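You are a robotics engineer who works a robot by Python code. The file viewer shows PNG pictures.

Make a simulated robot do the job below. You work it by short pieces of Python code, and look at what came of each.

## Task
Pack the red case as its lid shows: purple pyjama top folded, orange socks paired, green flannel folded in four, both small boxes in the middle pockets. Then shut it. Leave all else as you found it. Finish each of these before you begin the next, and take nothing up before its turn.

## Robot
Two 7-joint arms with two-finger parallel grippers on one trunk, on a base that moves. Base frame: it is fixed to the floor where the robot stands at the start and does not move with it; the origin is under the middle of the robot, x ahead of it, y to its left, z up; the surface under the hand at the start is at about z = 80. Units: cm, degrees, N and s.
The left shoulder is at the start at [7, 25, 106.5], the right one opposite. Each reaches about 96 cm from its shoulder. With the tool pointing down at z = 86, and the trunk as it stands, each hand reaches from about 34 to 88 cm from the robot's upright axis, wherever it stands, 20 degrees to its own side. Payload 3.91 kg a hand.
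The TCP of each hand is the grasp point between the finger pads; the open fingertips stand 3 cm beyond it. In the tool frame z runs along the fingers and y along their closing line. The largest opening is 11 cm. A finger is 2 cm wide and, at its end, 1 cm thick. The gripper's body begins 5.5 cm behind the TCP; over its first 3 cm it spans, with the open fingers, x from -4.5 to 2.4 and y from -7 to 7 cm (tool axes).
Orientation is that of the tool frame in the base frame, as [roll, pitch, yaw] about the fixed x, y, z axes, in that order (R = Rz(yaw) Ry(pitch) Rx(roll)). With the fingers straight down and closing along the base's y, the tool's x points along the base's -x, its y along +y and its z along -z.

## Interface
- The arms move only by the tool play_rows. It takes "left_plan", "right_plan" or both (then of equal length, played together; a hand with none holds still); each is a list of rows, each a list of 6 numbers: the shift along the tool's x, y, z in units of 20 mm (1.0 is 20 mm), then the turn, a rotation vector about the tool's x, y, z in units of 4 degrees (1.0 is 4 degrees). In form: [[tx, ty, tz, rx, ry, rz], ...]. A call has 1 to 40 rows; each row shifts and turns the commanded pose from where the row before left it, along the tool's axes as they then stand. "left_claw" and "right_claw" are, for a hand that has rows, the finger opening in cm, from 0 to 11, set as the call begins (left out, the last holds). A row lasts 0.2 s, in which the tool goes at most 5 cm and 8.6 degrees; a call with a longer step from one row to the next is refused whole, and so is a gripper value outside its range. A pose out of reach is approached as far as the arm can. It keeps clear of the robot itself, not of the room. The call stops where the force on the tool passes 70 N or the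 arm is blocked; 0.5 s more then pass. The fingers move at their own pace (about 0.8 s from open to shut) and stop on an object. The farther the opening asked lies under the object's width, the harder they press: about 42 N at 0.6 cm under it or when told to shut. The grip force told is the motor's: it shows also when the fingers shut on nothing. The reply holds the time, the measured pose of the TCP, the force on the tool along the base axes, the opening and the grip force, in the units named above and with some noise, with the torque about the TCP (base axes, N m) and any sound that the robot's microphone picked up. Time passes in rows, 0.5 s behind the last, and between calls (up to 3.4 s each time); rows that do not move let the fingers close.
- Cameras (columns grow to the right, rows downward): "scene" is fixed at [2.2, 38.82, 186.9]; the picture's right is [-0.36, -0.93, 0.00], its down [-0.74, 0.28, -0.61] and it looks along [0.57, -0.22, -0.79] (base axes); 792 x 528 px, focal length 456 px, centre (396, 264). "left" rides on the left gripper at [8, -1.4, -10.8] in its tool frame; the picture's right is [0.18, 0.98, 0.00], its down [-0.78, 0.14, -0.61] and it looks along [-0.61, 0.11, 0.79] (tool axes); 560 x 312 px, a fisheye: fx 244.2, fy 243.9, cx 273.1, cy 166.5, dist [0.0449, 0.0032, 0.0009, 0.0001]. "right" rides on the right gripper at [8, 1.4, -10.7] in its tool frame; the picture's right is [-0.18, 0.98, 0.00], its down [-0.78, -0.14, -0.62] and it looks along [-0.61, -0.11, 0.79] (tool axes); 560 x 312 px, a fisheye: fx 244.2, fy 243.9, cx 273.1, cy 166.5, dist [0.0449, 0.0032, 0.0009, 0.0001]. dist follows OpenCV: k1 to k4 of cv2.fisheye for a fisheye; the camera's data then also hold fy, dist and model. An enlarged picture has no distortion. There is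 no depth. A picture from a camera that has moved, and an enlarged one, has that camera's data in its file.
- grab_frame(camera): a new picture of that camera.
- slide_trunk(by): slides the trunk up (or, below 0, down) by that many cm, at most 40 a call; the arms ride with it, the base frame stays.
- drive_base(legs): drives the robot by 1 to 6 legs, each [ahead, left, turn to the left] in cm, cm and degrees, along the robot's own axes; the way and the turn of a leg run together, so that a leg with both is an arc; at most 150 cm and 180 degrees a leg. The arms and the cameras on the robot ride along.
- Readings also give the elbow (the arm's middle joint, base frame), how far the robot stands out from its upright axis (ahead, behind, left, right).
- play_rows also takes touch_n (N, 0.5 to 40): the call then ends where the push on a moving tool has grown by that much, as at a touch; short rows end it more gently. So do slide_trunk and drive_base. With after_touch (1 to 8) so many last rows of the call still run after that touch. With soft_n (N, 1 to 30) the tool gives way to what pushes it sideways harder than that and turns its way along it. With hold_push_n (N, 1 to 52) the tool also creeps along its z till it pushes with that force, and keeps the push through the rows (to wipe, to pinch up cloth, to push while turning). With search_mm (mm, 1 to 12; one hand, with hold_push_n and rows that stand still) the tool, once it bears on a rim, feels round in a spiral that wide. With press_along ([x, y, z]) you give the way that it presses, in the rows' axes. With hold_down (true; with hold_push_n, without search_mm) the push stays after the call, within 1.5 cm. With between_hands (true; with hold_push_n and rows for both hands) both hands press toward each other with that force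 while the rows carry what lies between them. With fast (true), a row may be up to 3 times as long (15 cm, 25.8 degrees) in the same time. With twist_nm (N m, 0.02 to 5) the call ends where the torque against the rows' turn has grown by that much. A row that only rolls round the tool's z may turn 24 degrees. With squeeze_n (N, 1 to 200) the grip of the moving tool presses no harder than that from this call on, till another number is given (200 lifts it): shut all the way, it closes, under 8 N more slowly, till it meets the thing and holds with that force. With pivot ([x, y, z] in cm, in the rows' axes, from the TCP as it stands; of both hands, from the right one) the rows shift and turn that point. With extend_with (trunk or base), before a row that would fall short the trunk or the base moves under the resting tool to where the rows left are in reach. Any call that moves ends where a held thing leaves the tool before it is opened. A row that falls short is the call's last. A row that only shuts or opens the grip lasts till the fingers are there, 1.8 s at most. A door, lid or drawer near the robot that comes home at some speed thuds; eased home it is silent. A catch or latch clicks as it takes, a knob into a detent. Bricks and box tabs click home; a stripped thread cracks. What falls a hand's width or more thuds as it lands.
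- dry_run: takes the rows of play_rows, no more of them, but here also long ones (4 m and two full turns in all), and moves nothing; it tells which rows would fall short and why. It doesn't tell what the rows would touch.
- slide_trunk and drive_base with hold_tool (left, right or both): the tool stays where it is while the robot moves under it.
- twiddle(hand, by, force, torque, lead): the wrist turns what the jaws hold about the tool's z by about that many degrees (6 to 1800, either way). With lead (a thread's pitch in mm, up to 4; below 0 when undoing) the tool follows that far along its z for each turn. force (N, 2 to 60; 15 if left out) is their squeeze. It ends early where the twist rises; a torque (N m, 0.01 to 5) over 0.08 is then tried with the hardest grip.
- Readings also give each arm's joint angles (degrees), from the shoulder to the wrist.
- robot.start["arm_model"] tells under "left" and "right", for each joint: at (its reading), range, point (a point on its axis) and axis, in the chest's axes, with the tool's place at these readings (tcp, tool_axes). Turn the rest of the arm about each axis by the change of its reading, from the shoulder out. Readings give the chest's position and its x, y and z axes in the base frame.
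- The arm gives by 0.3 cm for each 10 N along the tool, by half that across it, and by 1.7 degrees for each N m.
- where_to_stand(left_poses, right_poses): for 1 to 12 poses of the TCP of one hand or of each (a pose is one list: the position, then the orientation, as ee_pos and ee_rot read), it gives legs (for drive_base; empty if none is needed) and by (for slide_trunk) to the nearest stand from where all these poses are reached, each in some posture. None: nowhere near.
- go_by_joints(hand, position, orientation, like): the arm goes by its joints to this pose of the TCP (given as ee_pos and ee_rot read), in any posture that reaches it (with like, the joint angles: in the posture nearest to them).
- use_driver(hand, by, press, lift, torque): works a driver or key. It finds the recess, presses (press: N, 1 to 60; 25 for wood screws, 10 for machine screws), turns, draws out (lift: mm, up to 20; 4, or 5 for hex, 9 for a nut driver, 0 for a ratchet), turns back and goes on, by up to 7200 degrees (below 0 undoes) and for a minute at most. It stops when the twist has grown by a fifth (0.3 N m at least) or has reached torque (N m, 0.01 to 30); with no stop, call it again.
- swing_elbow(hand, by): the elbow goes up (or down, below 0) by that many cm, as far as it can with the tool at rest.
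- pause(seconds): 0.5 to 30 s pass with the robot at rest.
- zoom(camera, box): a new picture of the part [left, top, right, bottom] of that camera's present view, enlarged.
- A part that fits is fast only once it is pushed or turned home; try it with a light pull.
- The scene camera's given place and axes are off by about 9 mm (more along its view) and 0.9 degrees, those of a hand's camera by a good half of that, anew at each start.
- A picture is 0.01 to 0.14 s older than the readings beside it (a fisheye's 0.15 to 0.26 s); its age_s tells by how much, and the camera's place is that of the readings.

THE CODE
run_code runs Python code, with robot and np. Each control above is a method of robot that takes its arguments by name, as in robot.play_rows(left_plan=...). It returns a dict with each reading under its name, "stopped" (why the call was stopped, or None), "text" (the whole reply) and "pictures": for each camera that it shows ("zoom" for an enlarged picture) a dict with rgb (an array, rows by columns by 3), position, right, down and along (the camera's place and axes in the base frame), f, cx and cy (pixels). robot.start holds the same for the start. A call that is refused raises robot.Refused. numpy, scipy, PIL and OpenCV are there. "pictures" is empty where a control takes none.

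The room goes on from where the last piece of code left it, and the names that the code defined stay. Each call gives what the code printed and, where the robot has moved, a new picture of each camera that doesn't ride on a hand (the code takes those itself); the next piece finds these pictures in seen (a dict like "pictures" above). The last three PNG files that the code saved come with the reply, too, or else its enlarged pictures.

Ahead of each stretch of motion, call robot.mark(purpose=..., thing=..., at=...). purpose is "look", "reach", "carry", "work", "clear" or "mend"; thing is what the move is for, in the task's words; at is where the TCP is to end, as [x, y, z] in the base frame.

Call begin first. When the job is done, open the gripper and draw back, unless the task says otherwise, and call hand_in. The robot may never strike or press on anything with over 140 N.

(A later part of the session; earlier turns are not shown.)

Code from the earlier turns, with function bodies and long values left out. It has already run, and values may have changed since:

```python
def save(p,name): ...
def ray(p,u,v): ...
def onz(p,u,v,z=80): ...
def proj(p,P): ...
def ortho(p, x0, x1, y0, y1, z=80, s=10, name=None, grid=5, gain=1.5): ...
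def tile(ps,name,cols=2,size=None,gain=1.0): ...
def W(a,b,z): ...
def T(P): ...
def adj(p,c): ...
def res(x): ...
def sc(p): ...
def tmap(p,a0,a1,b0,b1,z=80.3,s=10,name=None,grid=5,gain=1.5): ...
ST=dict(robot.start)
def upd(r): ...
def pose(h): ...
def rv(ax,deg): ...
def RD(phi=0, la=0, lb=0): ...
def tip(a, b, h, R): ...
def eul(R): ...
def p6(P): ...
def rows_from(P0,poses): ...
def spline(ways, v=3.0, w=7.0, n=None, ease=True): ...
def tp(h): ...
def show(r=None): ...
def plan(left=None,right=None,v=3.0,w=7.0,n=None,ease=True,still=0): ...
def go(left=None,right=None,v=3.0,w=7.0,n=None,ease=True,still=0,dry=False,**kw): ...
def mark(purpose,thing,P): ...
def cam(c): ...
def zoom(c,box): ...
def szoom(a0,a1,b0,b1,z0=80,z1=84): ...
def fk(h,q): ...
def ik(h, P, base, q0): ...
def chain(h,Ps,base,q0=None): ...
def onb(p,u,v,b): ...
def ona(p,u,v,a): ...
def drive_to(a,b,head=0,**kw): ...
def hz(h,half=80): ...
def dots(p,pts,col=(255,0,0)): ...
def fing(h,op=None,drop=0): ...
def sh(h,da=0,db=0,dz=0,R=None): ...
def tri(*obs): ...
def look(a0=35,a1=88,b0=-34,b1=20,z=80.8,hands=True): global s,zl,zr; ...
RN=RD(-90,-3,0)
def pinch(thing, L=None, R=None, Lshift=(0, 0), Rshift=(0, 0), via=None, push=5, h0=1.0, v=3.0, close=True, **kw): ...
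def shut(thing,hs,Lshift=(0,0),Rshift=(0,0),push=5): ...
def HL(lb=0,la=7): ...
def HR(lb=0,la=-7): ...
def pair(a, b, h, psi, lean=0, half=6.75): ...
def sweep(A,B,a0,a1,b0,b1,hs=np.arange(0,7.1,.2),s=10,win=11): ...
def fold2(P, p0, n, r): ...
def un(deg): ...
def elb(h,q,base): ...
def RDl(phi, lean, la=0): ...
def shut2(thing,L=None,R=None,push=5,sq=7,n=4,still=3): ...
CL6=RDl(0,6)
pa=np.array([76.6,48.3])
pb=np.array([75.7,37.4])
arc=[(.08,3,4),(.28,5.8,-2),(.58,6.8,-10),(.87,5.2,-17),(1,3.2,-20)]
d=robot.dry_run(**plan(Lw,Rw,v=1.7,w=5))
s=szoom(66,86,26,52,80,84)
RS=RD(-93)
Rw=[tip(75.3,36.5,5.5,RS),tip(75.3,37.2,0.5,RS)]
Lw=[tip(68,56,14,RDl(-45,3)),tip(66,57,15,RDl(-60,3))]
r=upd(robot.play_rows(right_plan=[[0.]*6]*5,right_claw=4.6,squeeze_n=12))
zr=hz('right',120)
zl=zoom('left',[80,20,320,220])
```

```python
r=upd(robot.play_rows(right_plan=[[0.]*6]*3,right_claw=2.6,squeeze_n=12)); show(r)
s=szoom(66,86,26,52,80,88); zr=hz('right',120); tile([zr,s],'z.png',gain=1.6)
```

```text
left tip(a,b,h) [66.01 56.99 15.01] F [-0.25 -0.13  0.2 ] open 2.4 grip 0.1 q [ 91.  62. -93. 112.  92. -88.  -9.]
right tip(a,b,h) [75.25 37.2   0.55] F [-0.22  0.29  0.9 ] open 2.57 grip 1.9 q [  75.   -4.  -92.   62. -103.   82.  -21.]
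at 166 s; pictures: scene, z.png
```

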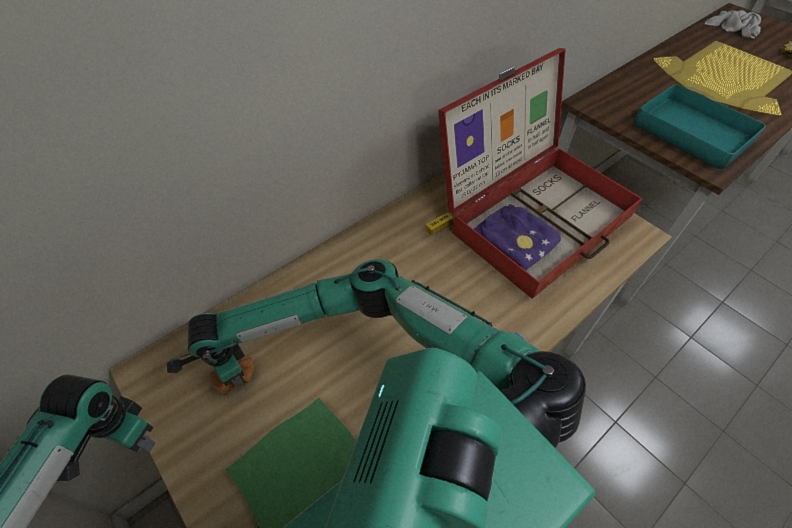

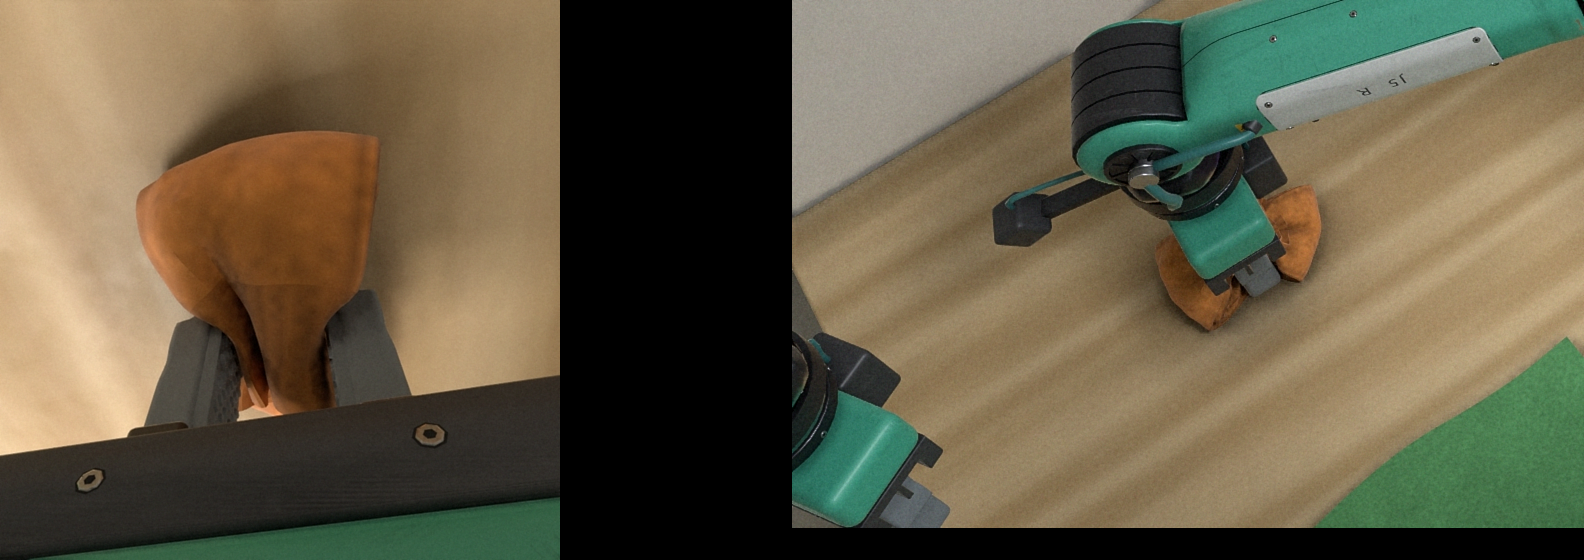

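```python
mark('carry','orange socks',tip(68.5,-78,1,RD(-90)))
r=go(right=[tip(75.2,37,4,RS)],v=1.8,still=1)
s=szoom(66,86,26,52,80,90); zr=hz('right',120); tile([zr,s],'z.png',gain=1.6)
```

```text
left tip(a,b,h) [66.01 56.99 15.01] F [-0.06  0.13  0.3 ] open 2.4 grip 0.0 q [ 91.  62. -93. 112.  92. -88.  -9.]
right tip(a,b,h) [75.28 36.99  3.94] F [-0.19  0.06 -0.4 ] open 2.55 grip 0.8 q [  78.   -2.  -91.   65. -101.   85.  -20.]
at 168 s; pictures: scene, z.png
```

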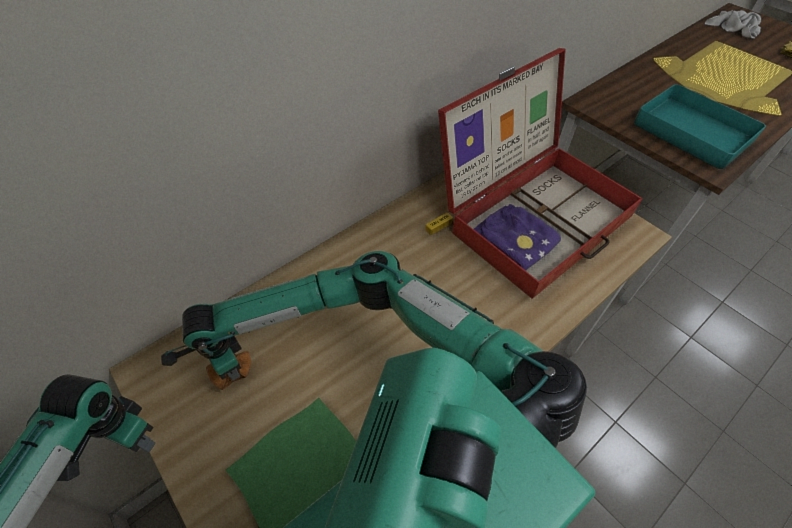

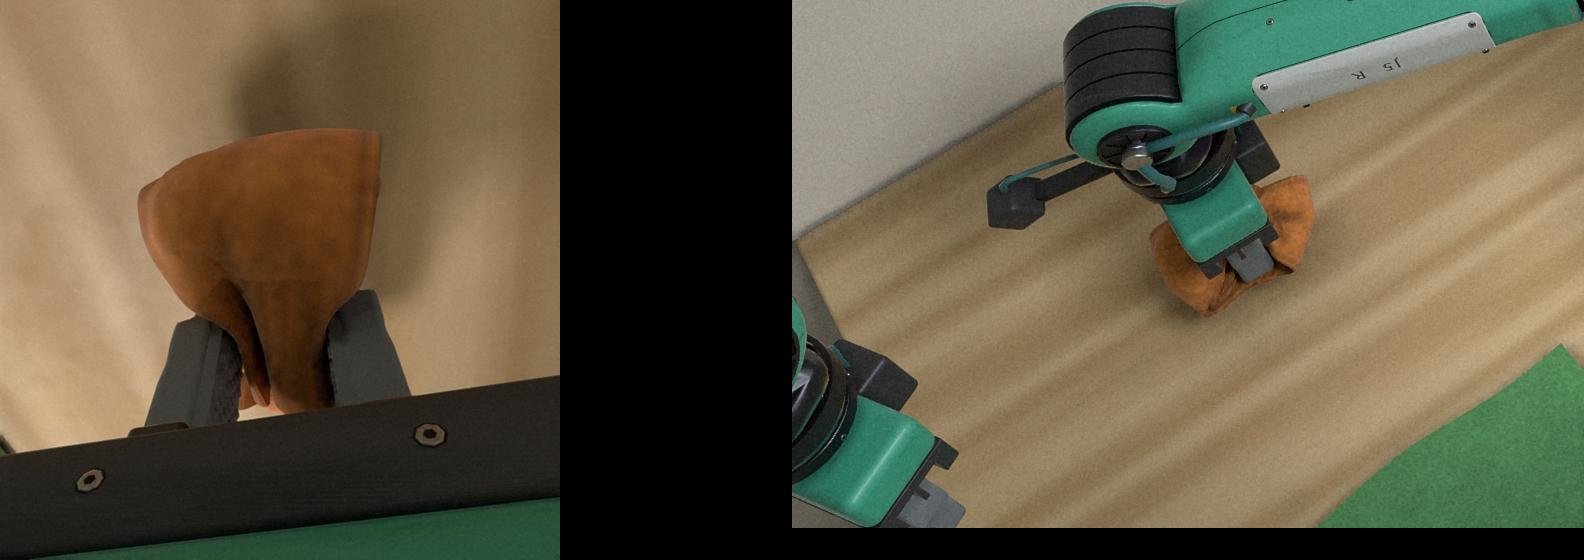

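```python
r=go(right=[tip(75,33,8,RS),tip(74,15,13.5,RD(-91)),tip(73,-3,15,RD(-90))],v=3.0,right_claw=1.8,squeeze_n=12,still=1)
zr=hz('right',120); s=szoom(64,82,-12,6,88,102); tile([zr,s],'z.png',gain=1.6)
if ST['right_grasp_force']>.8 and not r.get('stopped'):
    r=drive_to(8.3,-48.5); show(r); print(T(np.r_[ST['robot x, y, heading'][:2],0]),ST['robot x, y, heading'])
    zr=hz('right',140); s=szoom(56,80,-90,-62,80,100); tile([zr,s],'z2.png',gain=1.6)
```

```text
left tip(a,b,h) [66.03 56.9  15.05] F [-0.06  0.13  0.2 ] open 2.4 grip 0.0 q [ 91.  62. -93. 112.  92. -88.  -9.]
right tip(a,b,h) [72.73 -3.11 14.78] F [-0.25  0.19 -0.1 ] open 1.83 grip 3.8 q [ 84.  50. -84.  99. -94.  92. -42.]
left tip(a,b,h) [ 61.47 -16.09  15.  ] F [ 0.41 -0.03  0.4 ] open 2.4 grip 0.0 q [ 91.  62. -93. 112.  92. -88.  -9.]
right tip(a,b,h) [ 70.53 -75.75  14.83] F [-0.22 -0.03  0.  ] open 1.83 grip 2.7 q [ 84.  50. -83.  99. -94.  92. -42.]
[ 10.17 -48.8    0.  ] [25.21, -43.01, 19.4]
at 182 s; pictures: scene, z.png, z2.png
```

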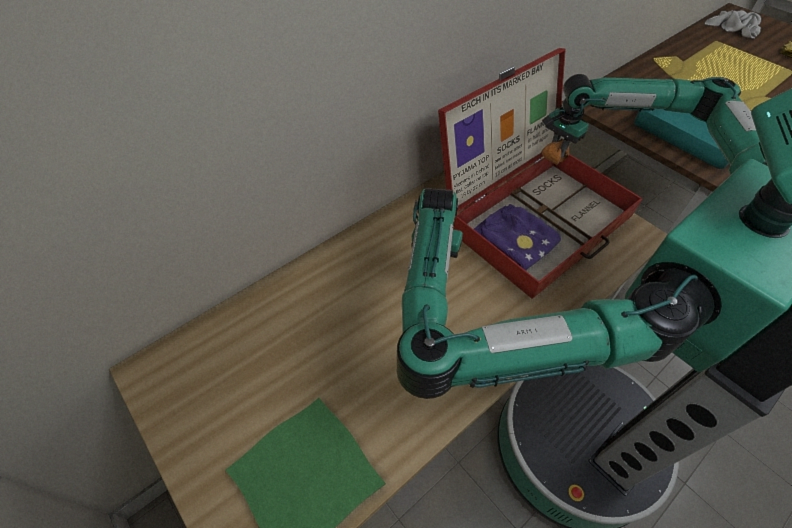

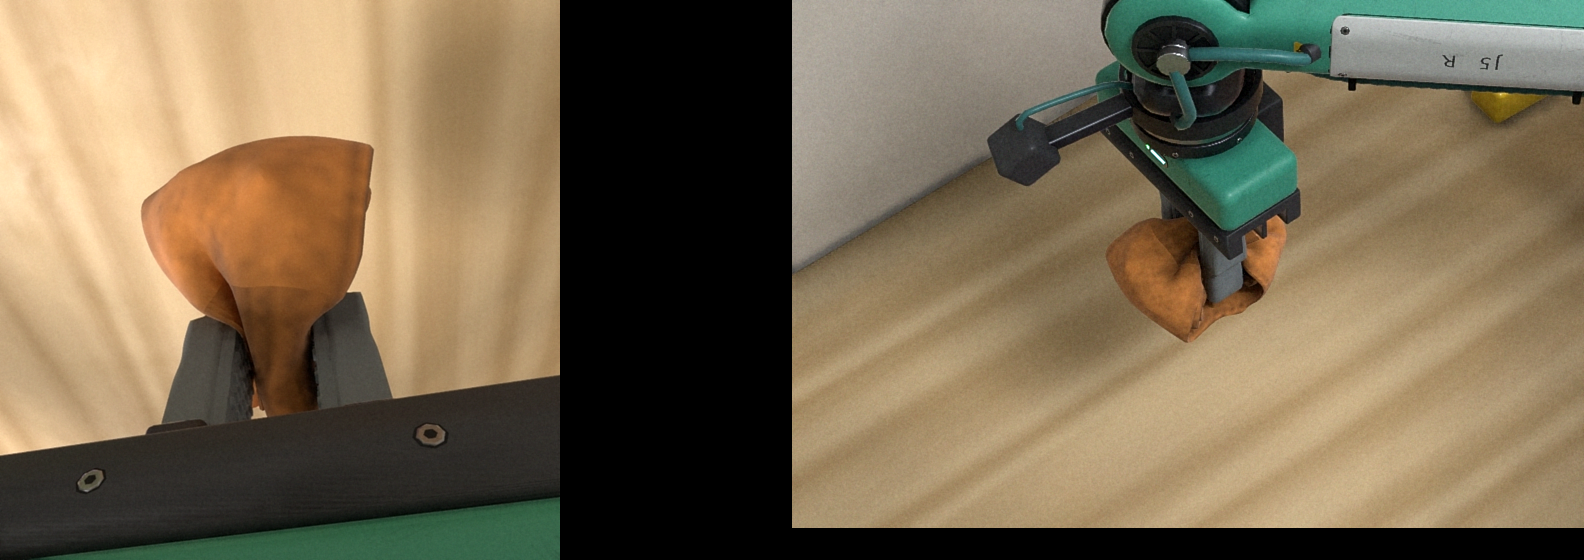

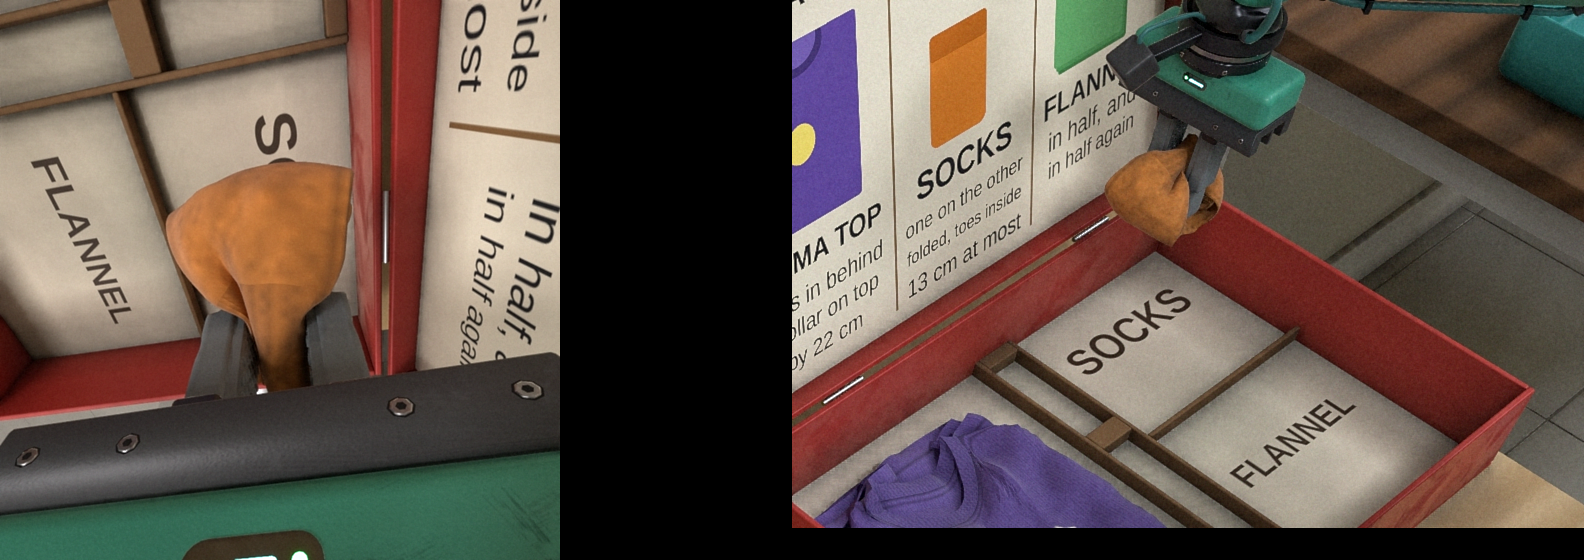

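```python
RS2=RD(-90,-4,0)
mark('carry','orange socks',tip(68.7,-77.2,1.3,RS2))
r=go(right=[tip(68.8,-77.1,9,RS2),tip(68.7,-77.2,1.3,RS2)],v=2.3)
mark('clear','orange socks',tip(67,-78,12,RS2))
r=go(right=[pose('right'),sh('right',-.1,0,1),tip(68,-78.5,11,RS2)],n=9,right_claw=7,squeeze_n=200,still=1) if False else upd(robot.play_rows(right_plan=[[0.]*6]*2,right_claw=7,squeeze_n=200))
r=go(right=[tip(68,-79,11,RS2)],v=2.5,still=1)
zr=hz('right',120); s=szoom(58,78,-90,-66,80,87); tile([zr,s],'z.png',gain=1.6)
```

```text
left tip(a,b,h) [ 61.47 -16.19  15.03] F [-0.03 -0.09  0.2 ] open 2.4 grip 0.1 q [ 91.  62. -93. 112.  92. -88.  -9.]
right tip(a,b,h) [ 68.71 -77.25   1.3 ] F [0.22 0.35 1.1 ] open 1.83 grip 3.2 q [  72.   53.  -88.  101. -107.   78.  -39.]
left tip(a,b,h) [ 61.47 -16.2   15.04] F [-0.09  0.03  0.2 ] open 2.4 grip 0.0 q [ 91.  62. -93. 112.  92. -88.  -9.]
right tip(a,b,h) [ 68.02 -79.06  10.98] F [-0.09  0.03  0.1 ] open 7.02 grip 0.0 q [  80.   57.  -84.  106. -100.   86.  -40.]
at 187 s; pictures: scene, z.png
```

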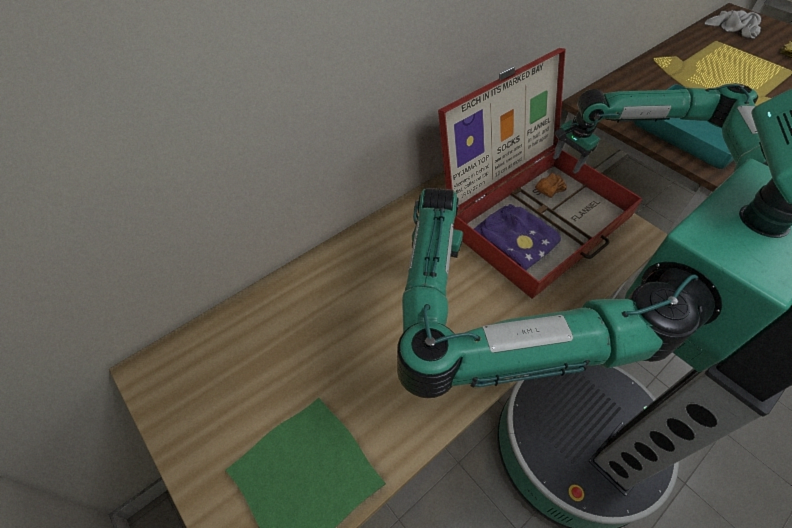

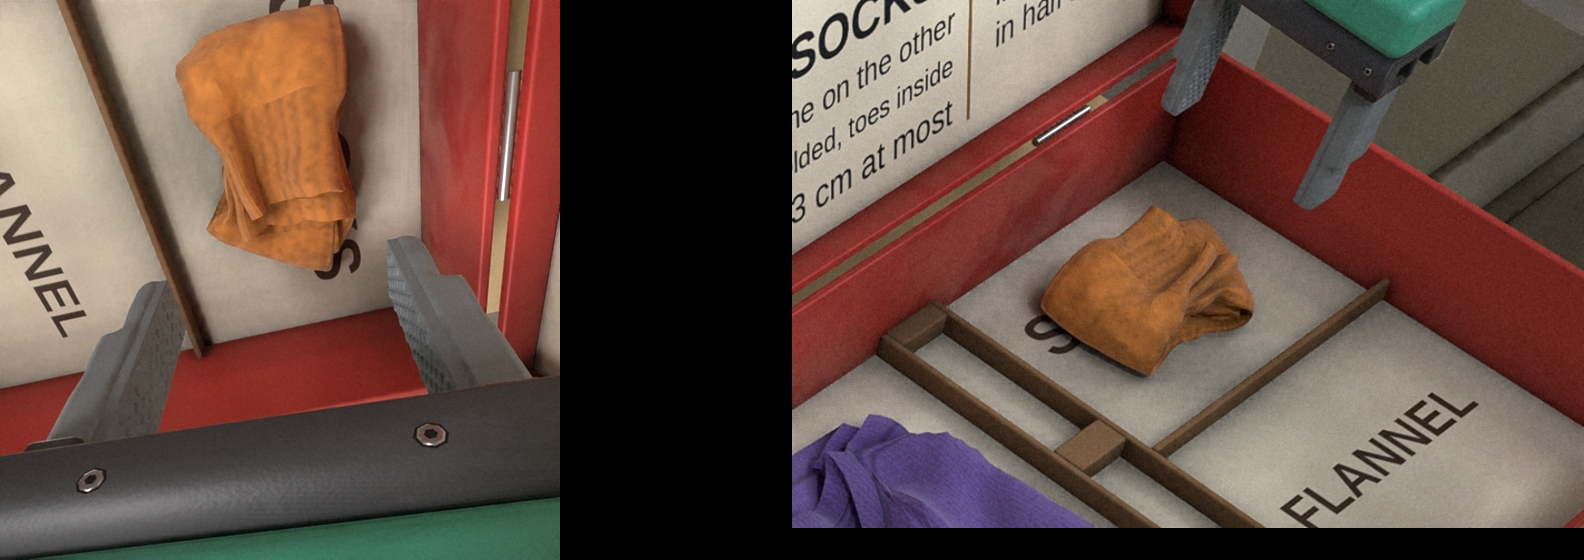

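```python
zr2_=zoom('right',[225,25,335,160]); s2=szoom(63,75,-85,-71,80,85); tile([zr2_,s2],'z.png',gain=1.6)
print('fold far',tri((zr,338,8),(s,1043-792,300)),'fold near',tri((zr,178,75),(s,1147-792,376)),'heel near',tri((zr,207,230),(s,1252-792,315)),'cuff far',tri((zr,345,193),(s,1153-792,208)))
```

```text
fold far [ 71.88 -71.92   1.66   0.43] fold near [ 65.25 -72.87   0.55   0.  ] heel near [ 64.54 -79.86   0.93   0.12] cuff far [ 71.08 -78.27   4.53   0.42]
at 187 s; pictures: z.png
```

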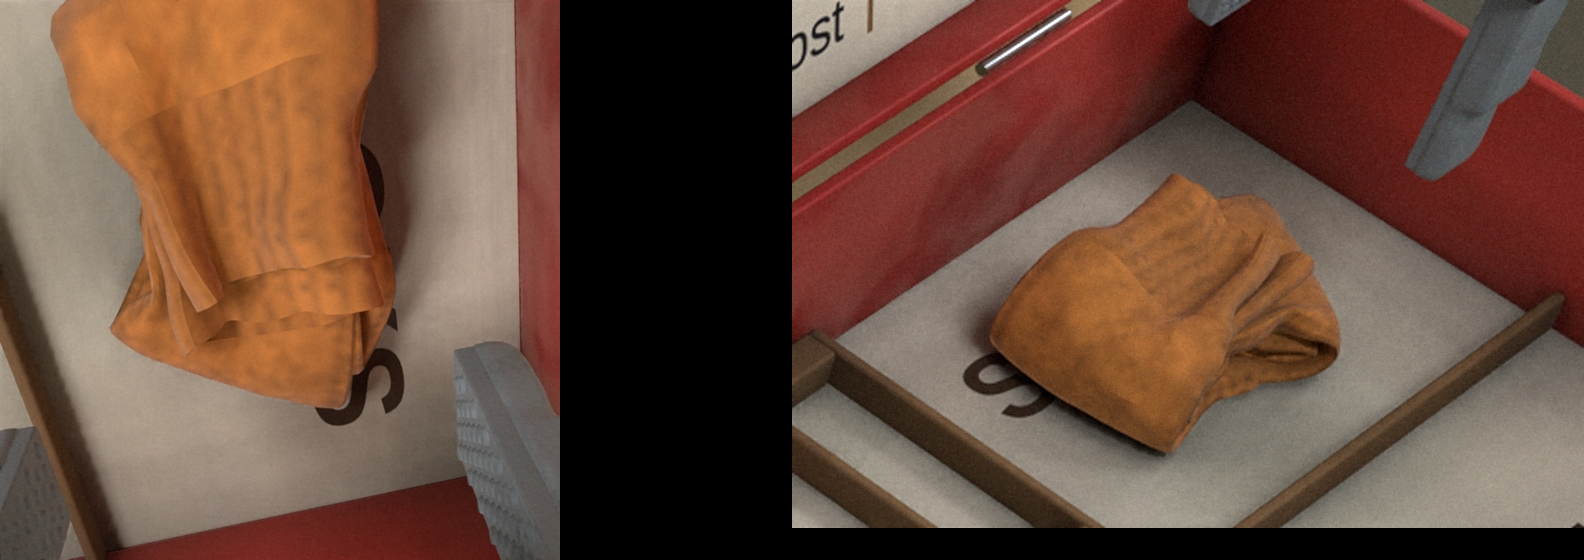

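```python
mark('work','orange socks',tip(68.4,-77,2,RS2))
r=go(right=[tip(68.4,-77.2,6.5,RS2),tip(68.4,-77,2.3,RS2)],v=1.8,right_claw=2.0)
r=upd(robot.play_rows(right_plan=[[0.]*6]*8,hold_push_n=5)); show(r)
mark('clear','orange socks',tip(64,-78,14,RS2))
r=go(right=[sh('right',0,0,5),tip(65,-78,14,RS2)],v=2.8,still=1)
zr=hz('right',120); s=szoom(63,75,-85,-71,80,85); tile([zr,s],'z.png',gain=1.6)
```

```text
left tip(a,b,h) [ 61.45 -16.18  15.04] F [-0.09  0.03  0.3 ] open 2.4 grip 0.0 q [ 91.  62. -93. 112.  92. -88.  -9.]
right tip(a,b,h) [ 68.39 -76.88   2.41] F [ 0.09 -0.03  2.5 ] open 2.02 grip 0.0 q [  72.   53.  -87.  102. -106.   78.  -38.]
left tip(a,b,h) [ 61.46 -16.18  15.03] F [-0.06  0.13  0.2 ] open 2.4 grip 0.0 q [ 91.  62. -93. 112.  92. -88.  -9.]
right tip(a,b,h) [ 68.44 -76.88   2.25] F [-0.1  -0.28  4.6 ] open 2.02 grip 0.0 q [  72.   53.  -87.  102. -106.   78.  -39.]
left tip(a,b,h) [ 61.49 -16.19  15.02] F [-0.03  0.22  0.1 ] open 2.4 grip 0.0 q [ 91.  62. -93. 112.  92. -88.  -9.]
right tip(a,b,h) [ 64.98 -78.06  13.79] F [-0.25  0.19  0.1 ] open 2.02 grip 0.1 q [ 80.  59. -81. 112. -98.  89. -36.]
at 192 s; pictures: scene, z.png
```

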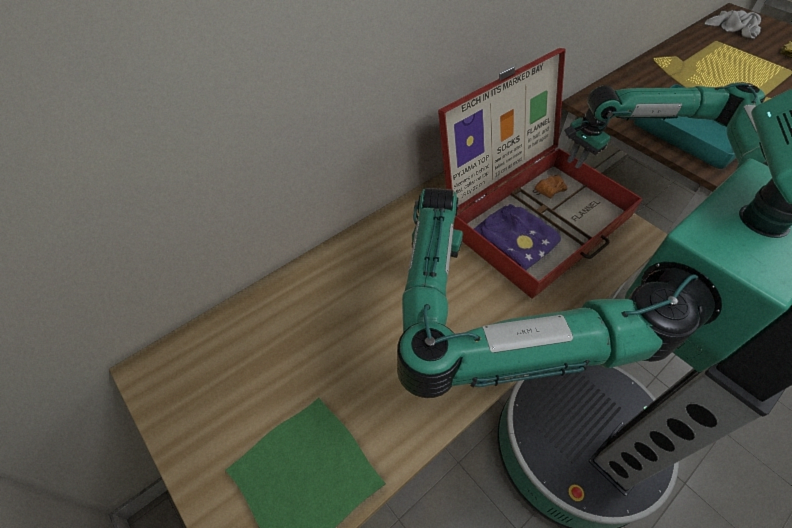

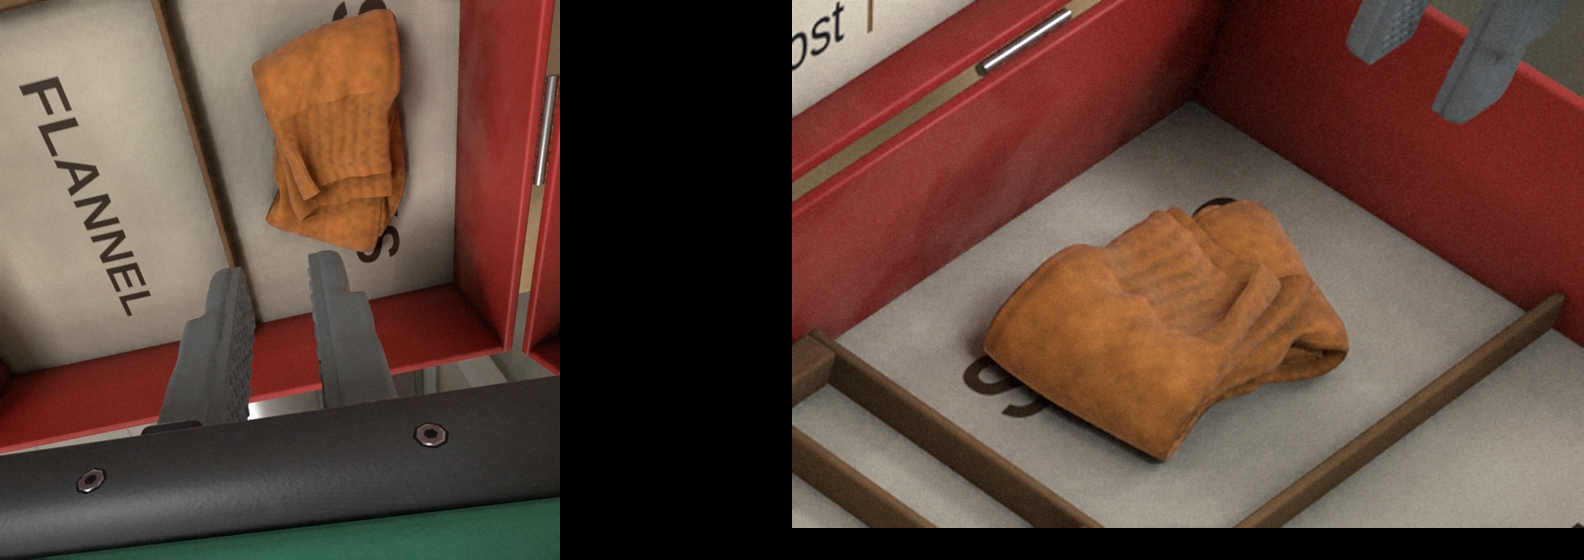

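```python
base=(-3,24,0,118.5)
for P in (tip(33.5,46,0,RN),tip(45,46,12,RD(-90,10)),tip(56,46,1,RD(-90,25)),tip(51,47.5,0,CL6),tip(51,26,1,RDl(0,-20))):
    q=chain('left',[P],base); print('  elbow',elb('left',q,base))
for P in (tip(33.5,26,0,RN),tip(45,26,12,RD(-90,10)),tip(56,26,1,RD(-90,25))):
    q=chain('right',[P],base); print('  elbow',elb('right',q,base))
print(T(ST['left_elbow']))
SF=szoom(31,60,20,52,80,81); F0=tmap(sc(cam('scene')),28,62,18,54,80.2,22,'mF.png',gain=1.8)
```

```text
left [33.34 46.   83.1 ] [  73.   57. -105.  135.   59.  -77.   -6.] err 0.00
  elbow [ 26.2   81.34 111.35]
left [45.52 46.   95.05] [ 87.  50. -94. 114.  95. -89. -26.] err 0.00
  elbow [ 30.98  78.29 117.18]
left [57.27 46.   83.82] [ 77.  32. -95.  74.  99. -94. -49.] err 0.00
  elbow [ 37.62  68.74 110.54]
left [51.   47.81 83.08] [ 74.  51. -95. 105.  79. -72.  56.] err 0.00
  elbow [ 29.57  78.64 111.04]
left [51.   24.97 83.92] [ 78.   9. -99.  87.  75. -98.  80.] err 0.00
  elbow [ 42.52  53.64 109.81]
right [33.34 26.   83.1 ] [  62.   17.  -92.  119. -121.   95.   11.] err 0.00
  elbow [ 38.04 -10.57 100.27]
right [45.52 26.   95.05] [ 79.  16. -85. 100. -90.  95.  -7.] err 0.00
  elbow [ 42.03 -10.37 111.64]
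right [57.27 26.   83.82] [ 71.   4. -84.  57. -88.  99. -37.] err 0.00
  elbow [ 41.69  -2.15 105.88]
[ 36.11  10.73 118.7 ]
at 192 s; pictures: mF.png
```

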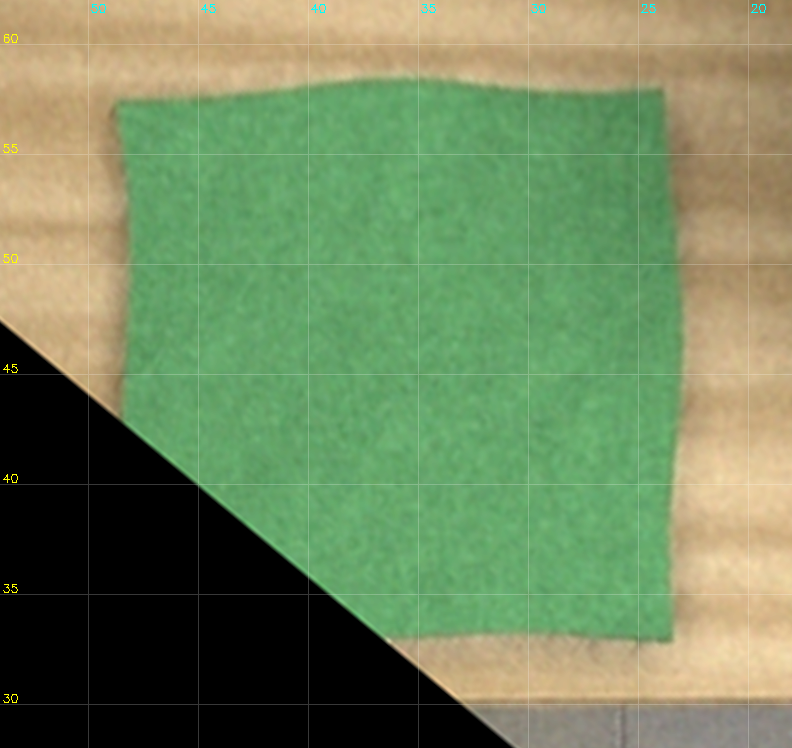

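```python
mark('reach','green flannel',tip(33.6,46,0,RN))
r=drive_to(-3,23); show(r); print(T(np.r_[ST['robot x, y, heading'][:2],0]),ST['robot x, y, heading'])
Lw=[tip(37,48,8,RD(-82,-2,0)),tip(33.7,45.8,3.5,RN)]; Rw=[tip(37,20,8,RN),tip(33.8,26,3.5,RN)]
d=robot.dry_run(**plan(Lw,Rw,v=3.2)); print(d['text'])
if 'every row' in d['text'] and not r.get('stopped'):
    r=go(Lw,Rw,v=3.2,left_claw=3.2,right_claw=3.2,squeeze_n=200,still=1)
    zl=hz('left',100); zr=hz('right',100)
    tile([dots(zl,fing('left',drop=3.4)),dots(zr,fing('right',drop=3.4))],'z.png',gain=1.4)
    tile([tmap(zl,27,42,38,53,80.2,30,grid=1,gain=1.3),tmap(zr,27,42,19,34,80.2,30,grid=1,gain=1.3)],'m.png')
```

```text
left tip(a,b,h) [49.28 55.73 15.05] F [-0.25  0.19  0.1 ] open 2.4 grip 0.2 q [ 91.  62. -93. 112.  92. -88.  -9.]
right tip(a,b,h) [51.66 -6.09 13.81] F [-0.09  0.03  0.3 ] open 2.02 grip 0.0 q [ 80.  59. -81. 112. -98.  89. -36.]
[-3.2  23.81  0.  ] [-10.63, 21.54, 18.8]
every row is in reach
left tip(a,b,h) [33.63 45.87  3.48] F [-0.06  0.13  0.2 ] open 3.19 grip 0.1 q [  78.   58. -104.  138.   65.  -79.   -6.]
right tip(a,b,h) [33.83 25.94  3.43] F [ 0.09 -0.03  0.1 ] open 3.21 grip 0.0 q [  70.   16.  -94.  121. -115.   93.   16.]
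at 201 s; pictures: scene, z.png, m.png
```

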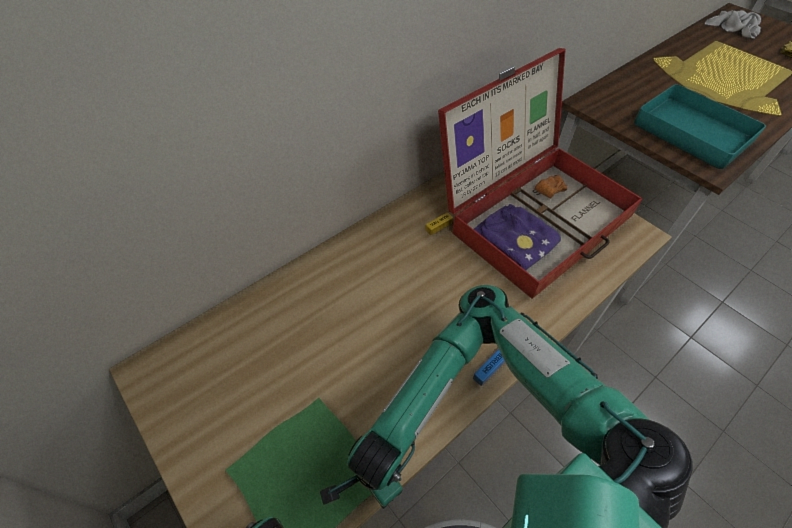

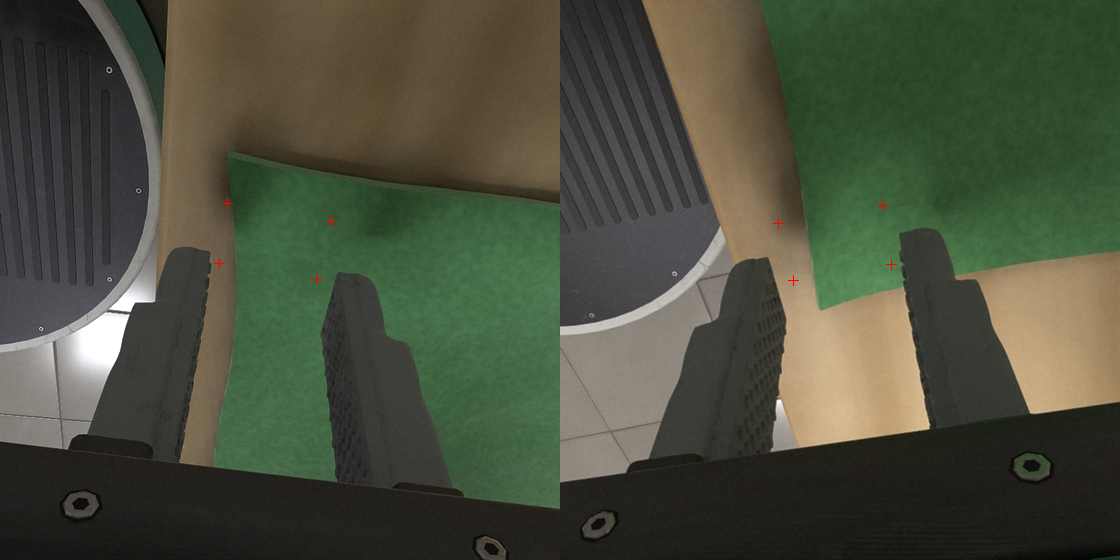

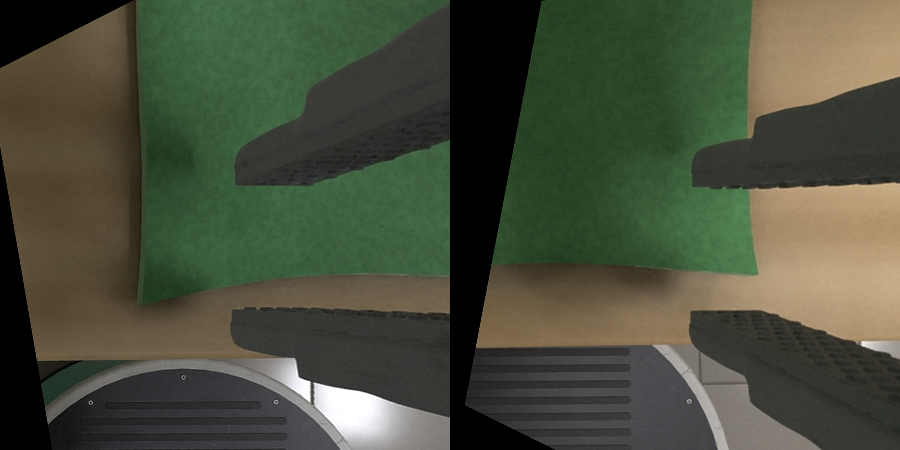

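```python
r=pinch('green flannel',L=(33.3,45.9,RN),R=(33.9,25.8,RN),h0=.6,close=False,push=5)
mark('work','green flannel',sh('left',.7,0))
r=go([sh('left',.7,0)],[sh('right',.7,0)],n=2,still=4,hold_push_n=5,squeeze_n=30,left_claw=0,right_claw=0)
zl=hz('left',100); zr=hz('right',100); tile([zl,zr],'z.png',gain=1.4)
s=szoom(31,62,20,52,80,81); tmap(s,28,62,18,54,80.2,22,'mF.png',gain=1.8)
```

```text
left tip(a,b,h) [33.29 45.9   0.6 ] F [0.03 0.09 0.2 ] open 3.19 grip 0.1 q [  74.   57. -105.  137.   60.  -77.   -6.]
right tip(a,b,h) [33.9  25.81  0.64] F [-0.19  0.06  0.2 ] open 3.21 grip 0.1 q [  68.   16.  -96.  120. -118.   91.   14.]
left tip(a,b,h) [33.39 45.89  0.  ] F [-0.53  0.92  6.  ] open 3.19 grip 0.0 q [  74.   57. -106.  136.   59.  -77.   -5.]
right tip(a,b,h) [33.92 25.79  0.41] F [-1.05 -0.6   4.5 ] open 3.21 grip 0.0 q [  68.   16.  -96.  120. -118.   91.   14.]
left tip(a,b,h) [34.12 45.96  0.42] F [0.76 1.33 9.  ] open 0.42 grip 28.1 q [  74.   57. -105.  136.   60.  -77.   -6.]
right tip(a,b,h) [34.66 25.82  0.63] F [ 1.42 -0.48  7.7 ] open 0.26 grip 42.0 q [  68.   16.  -96.  119. -118.   91.   13.]
at 205 s; pictures: scene, z.png, mF.png
```

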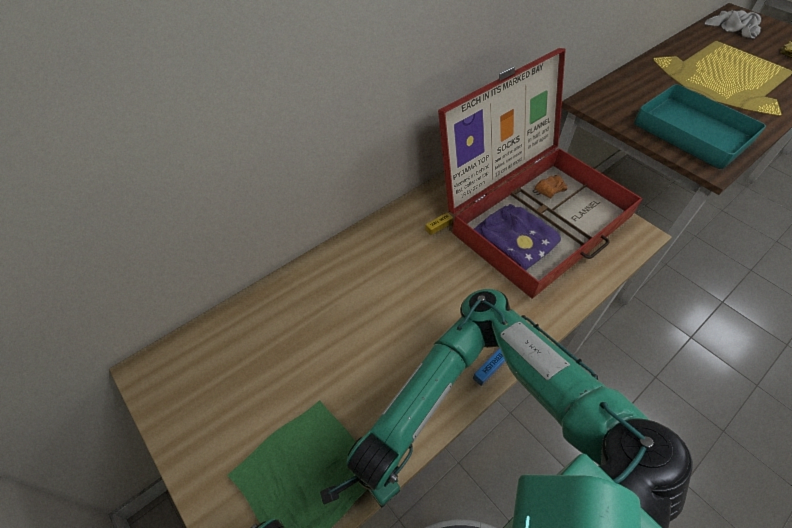

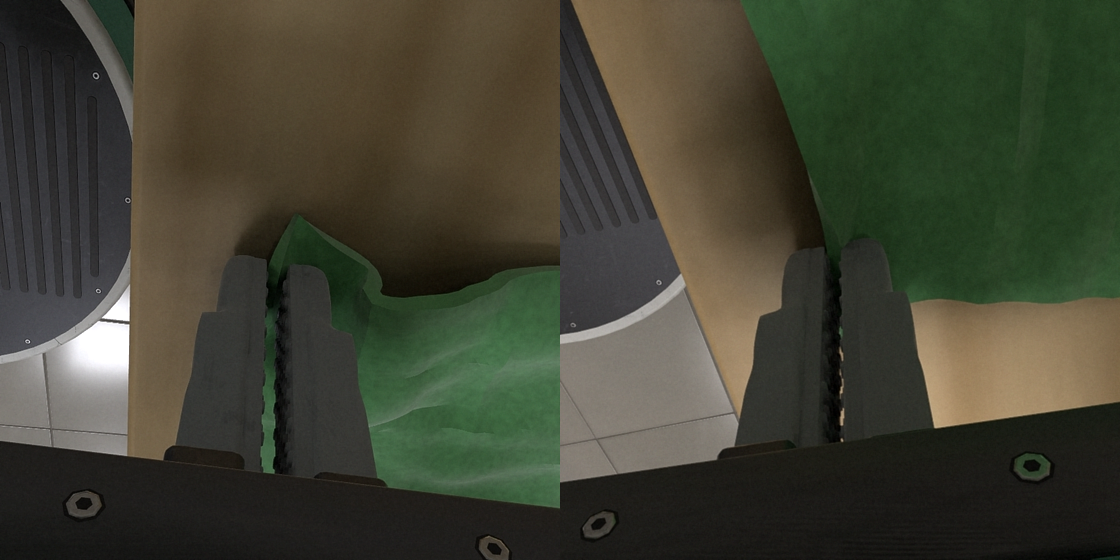

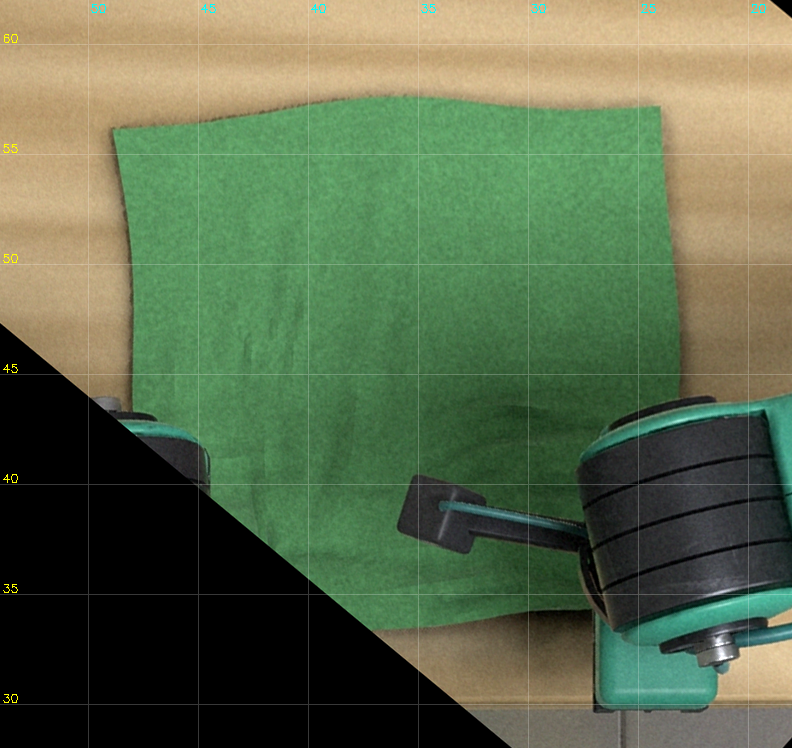

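```python
arc=[(.07,4,0),(.27,8,7),(.55,9,15),(.85,5.8,22),(1,1.9,25)]
Lw=[tip(34.1+(53.2-34.1)*f,45.95+.4*f,h_,RD(-90,l)) for f,h_,l in arc]; Rw=[tip(34.65+(54.5-34.65)*f,25.8+.4*f,h_+.2,RD(-90,l)) for f,h_,l in arc]
d=robot.dry_run(**plan(Lw,Rw,v=2.2,w=5)); print(d['text'])
if 'every row' in d['text']:
    mark('work','green flannel',Lw[-1])
    r=go(Lw,Rw,v=2.2,w=5,still=1)
    zl=hz('left',110); zr=hz('right',110); tile([zl,zr],'z.png',gain=1.4)
    s=szoom(38,62,20,52,80,82); tmap(s,36,62,18,54,80.4,22,'mF.png',gain=1.8)
```

```text
every row is in reach
left tip(a,b,h) [53.12 46.23  1.54] F [-0.54 -1.61  2.7 ] open 0.31 grip 23.6 q [ 79.  37. -97.  83. 100. -92. -44.]
right tip(a,b,h) [54.51 26.22  1.67] F [-0.41  1.3   0.4 ] open 0.26 grip 25.0 q [ 72.   6. -84.  63. -87.  99. -32.]
at 209 s; pictures: scene, z.png, mF.png
```

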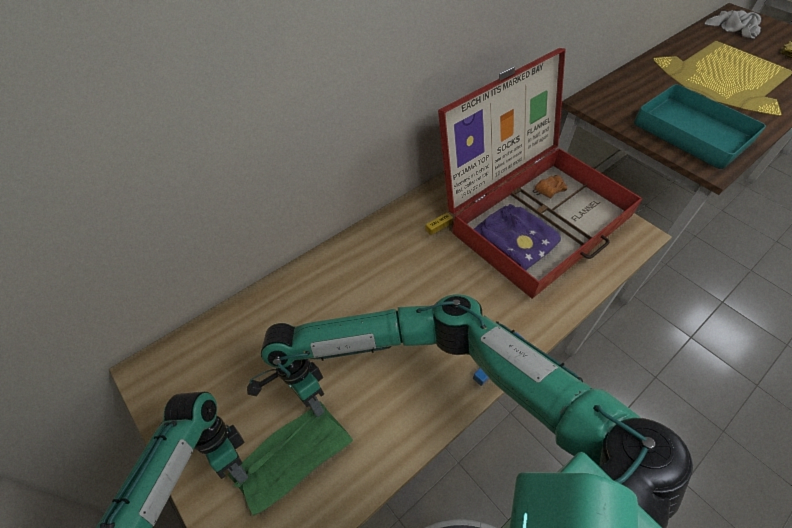

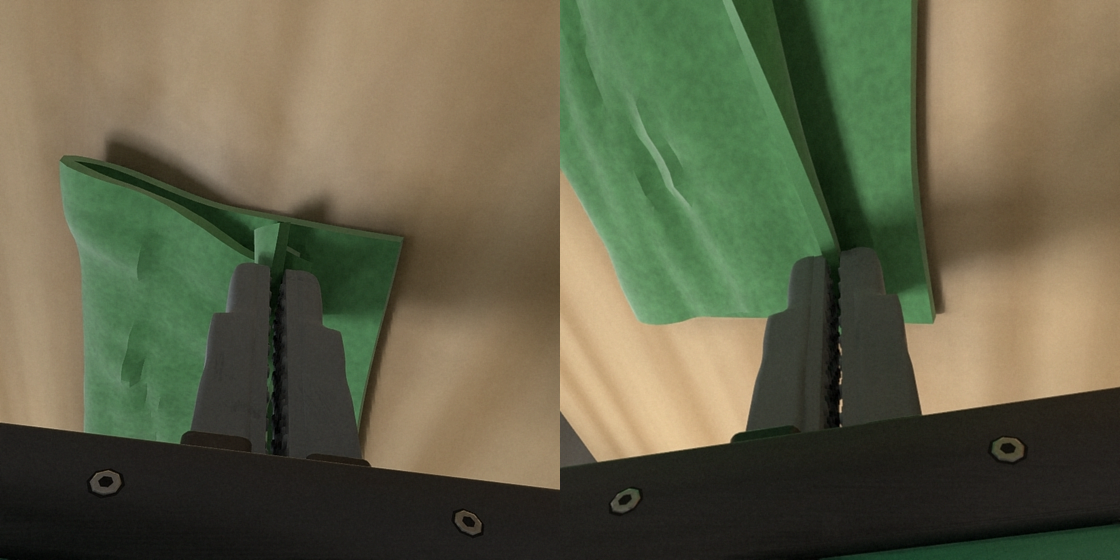

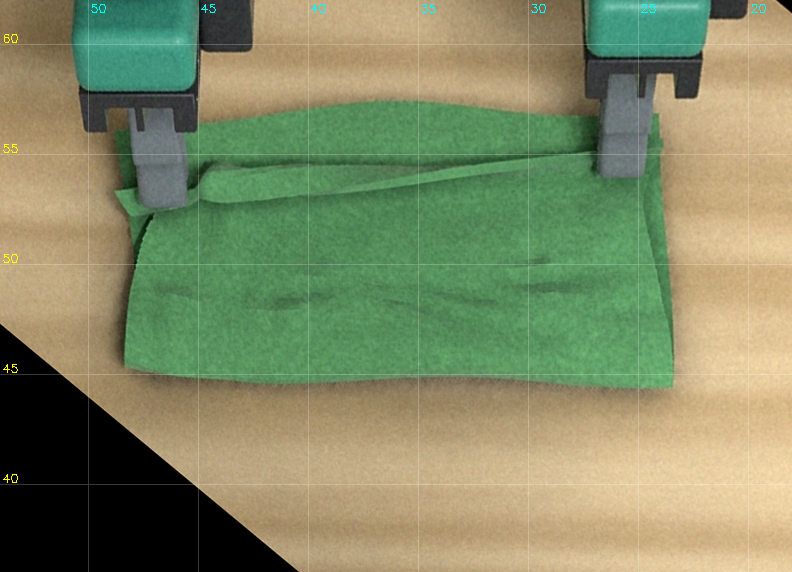

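```python
zl=hz('left',40); s2=szoom(48,58,42,51,80,84); tile([zl,s2],'z.png',gain=1.5)
```

```text
at 209 s; pictures: z.png
```

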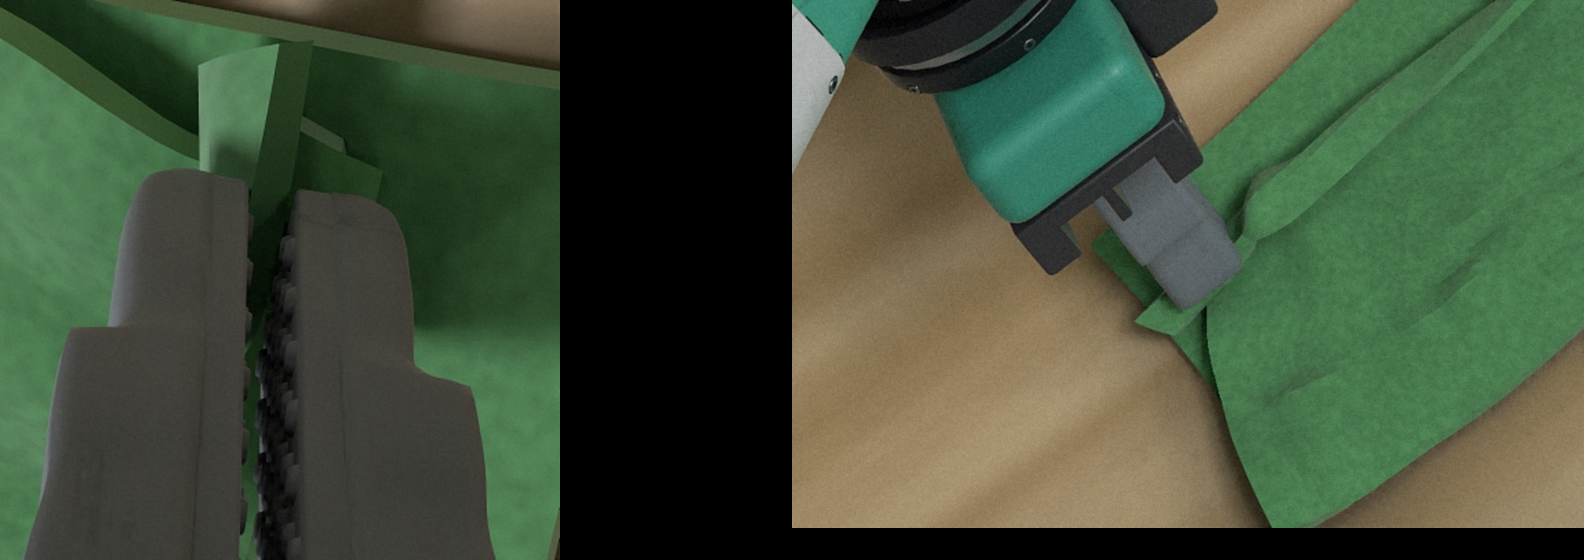

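```python
mark('work','green flannel',tip(51.7,46.2,2.2,RD(-90,25)))
r=go([tip(51.7,46.15,2.3,RD(-90,27))],[tip(54.4,26.1,1.9,RD(-90,27))],n=3)
s=szoom(38,62,20,52,80,82); a=tmap(s,40,62,18,54,80.4,22,'m1.png',gain=1.8)
r=go([tip(52.9,46.15,2.3,RD(-90,20)),tip(55.6,46.2,3.0,RD(-90,5))],[tip(55.4,26.1,1.9,RD(-90,20)),tip(57.5,26.1,2.6,RD(-90,5))],n=6,left_claw=2.4,right_claw=2.4,squeeze_n=200,still=1)
zl=hz('left',100); zr=hz('right',100); tile([zl,zr],'z.png',gain=1.4)
s=szoom(38,62,20,52,80,82); tmap(s,40,62,18,54,80.4,22,'mF.png',gain=1.8)
```

```text
left tip(a,b,h) [51.77 46.15  2.24] F [ 0.31 -2.21  0.1 ] open 0.29 grip 23.6 q [ 79.  37. -97.  84. 102. -94. -43.]
right tip(a,b,h) [54.38 26.1   1.86] F [-0.18  2.28  0.4 ] open 0.26 grip 25.4 q [ 71.   6. -84.  62. -86. 100. -33.]
left tip(a,b,h) [55.59 46.25  3.  ] F [-0.03  0.22  0.1 ] open 2.4 grip 0.1 q [ 81.  42. -97.  96.  86. -80. -36.]
right tip(a,b,h) [57.51 26.03  2.61] F [-0.32  0.    0.4 ] open 2.38 grip 0.0 q [  74.   11.  -87.   77. -100.   88.  -24.]
at 211 s; pictures: scene, m1.png, z.png, mF.png
```

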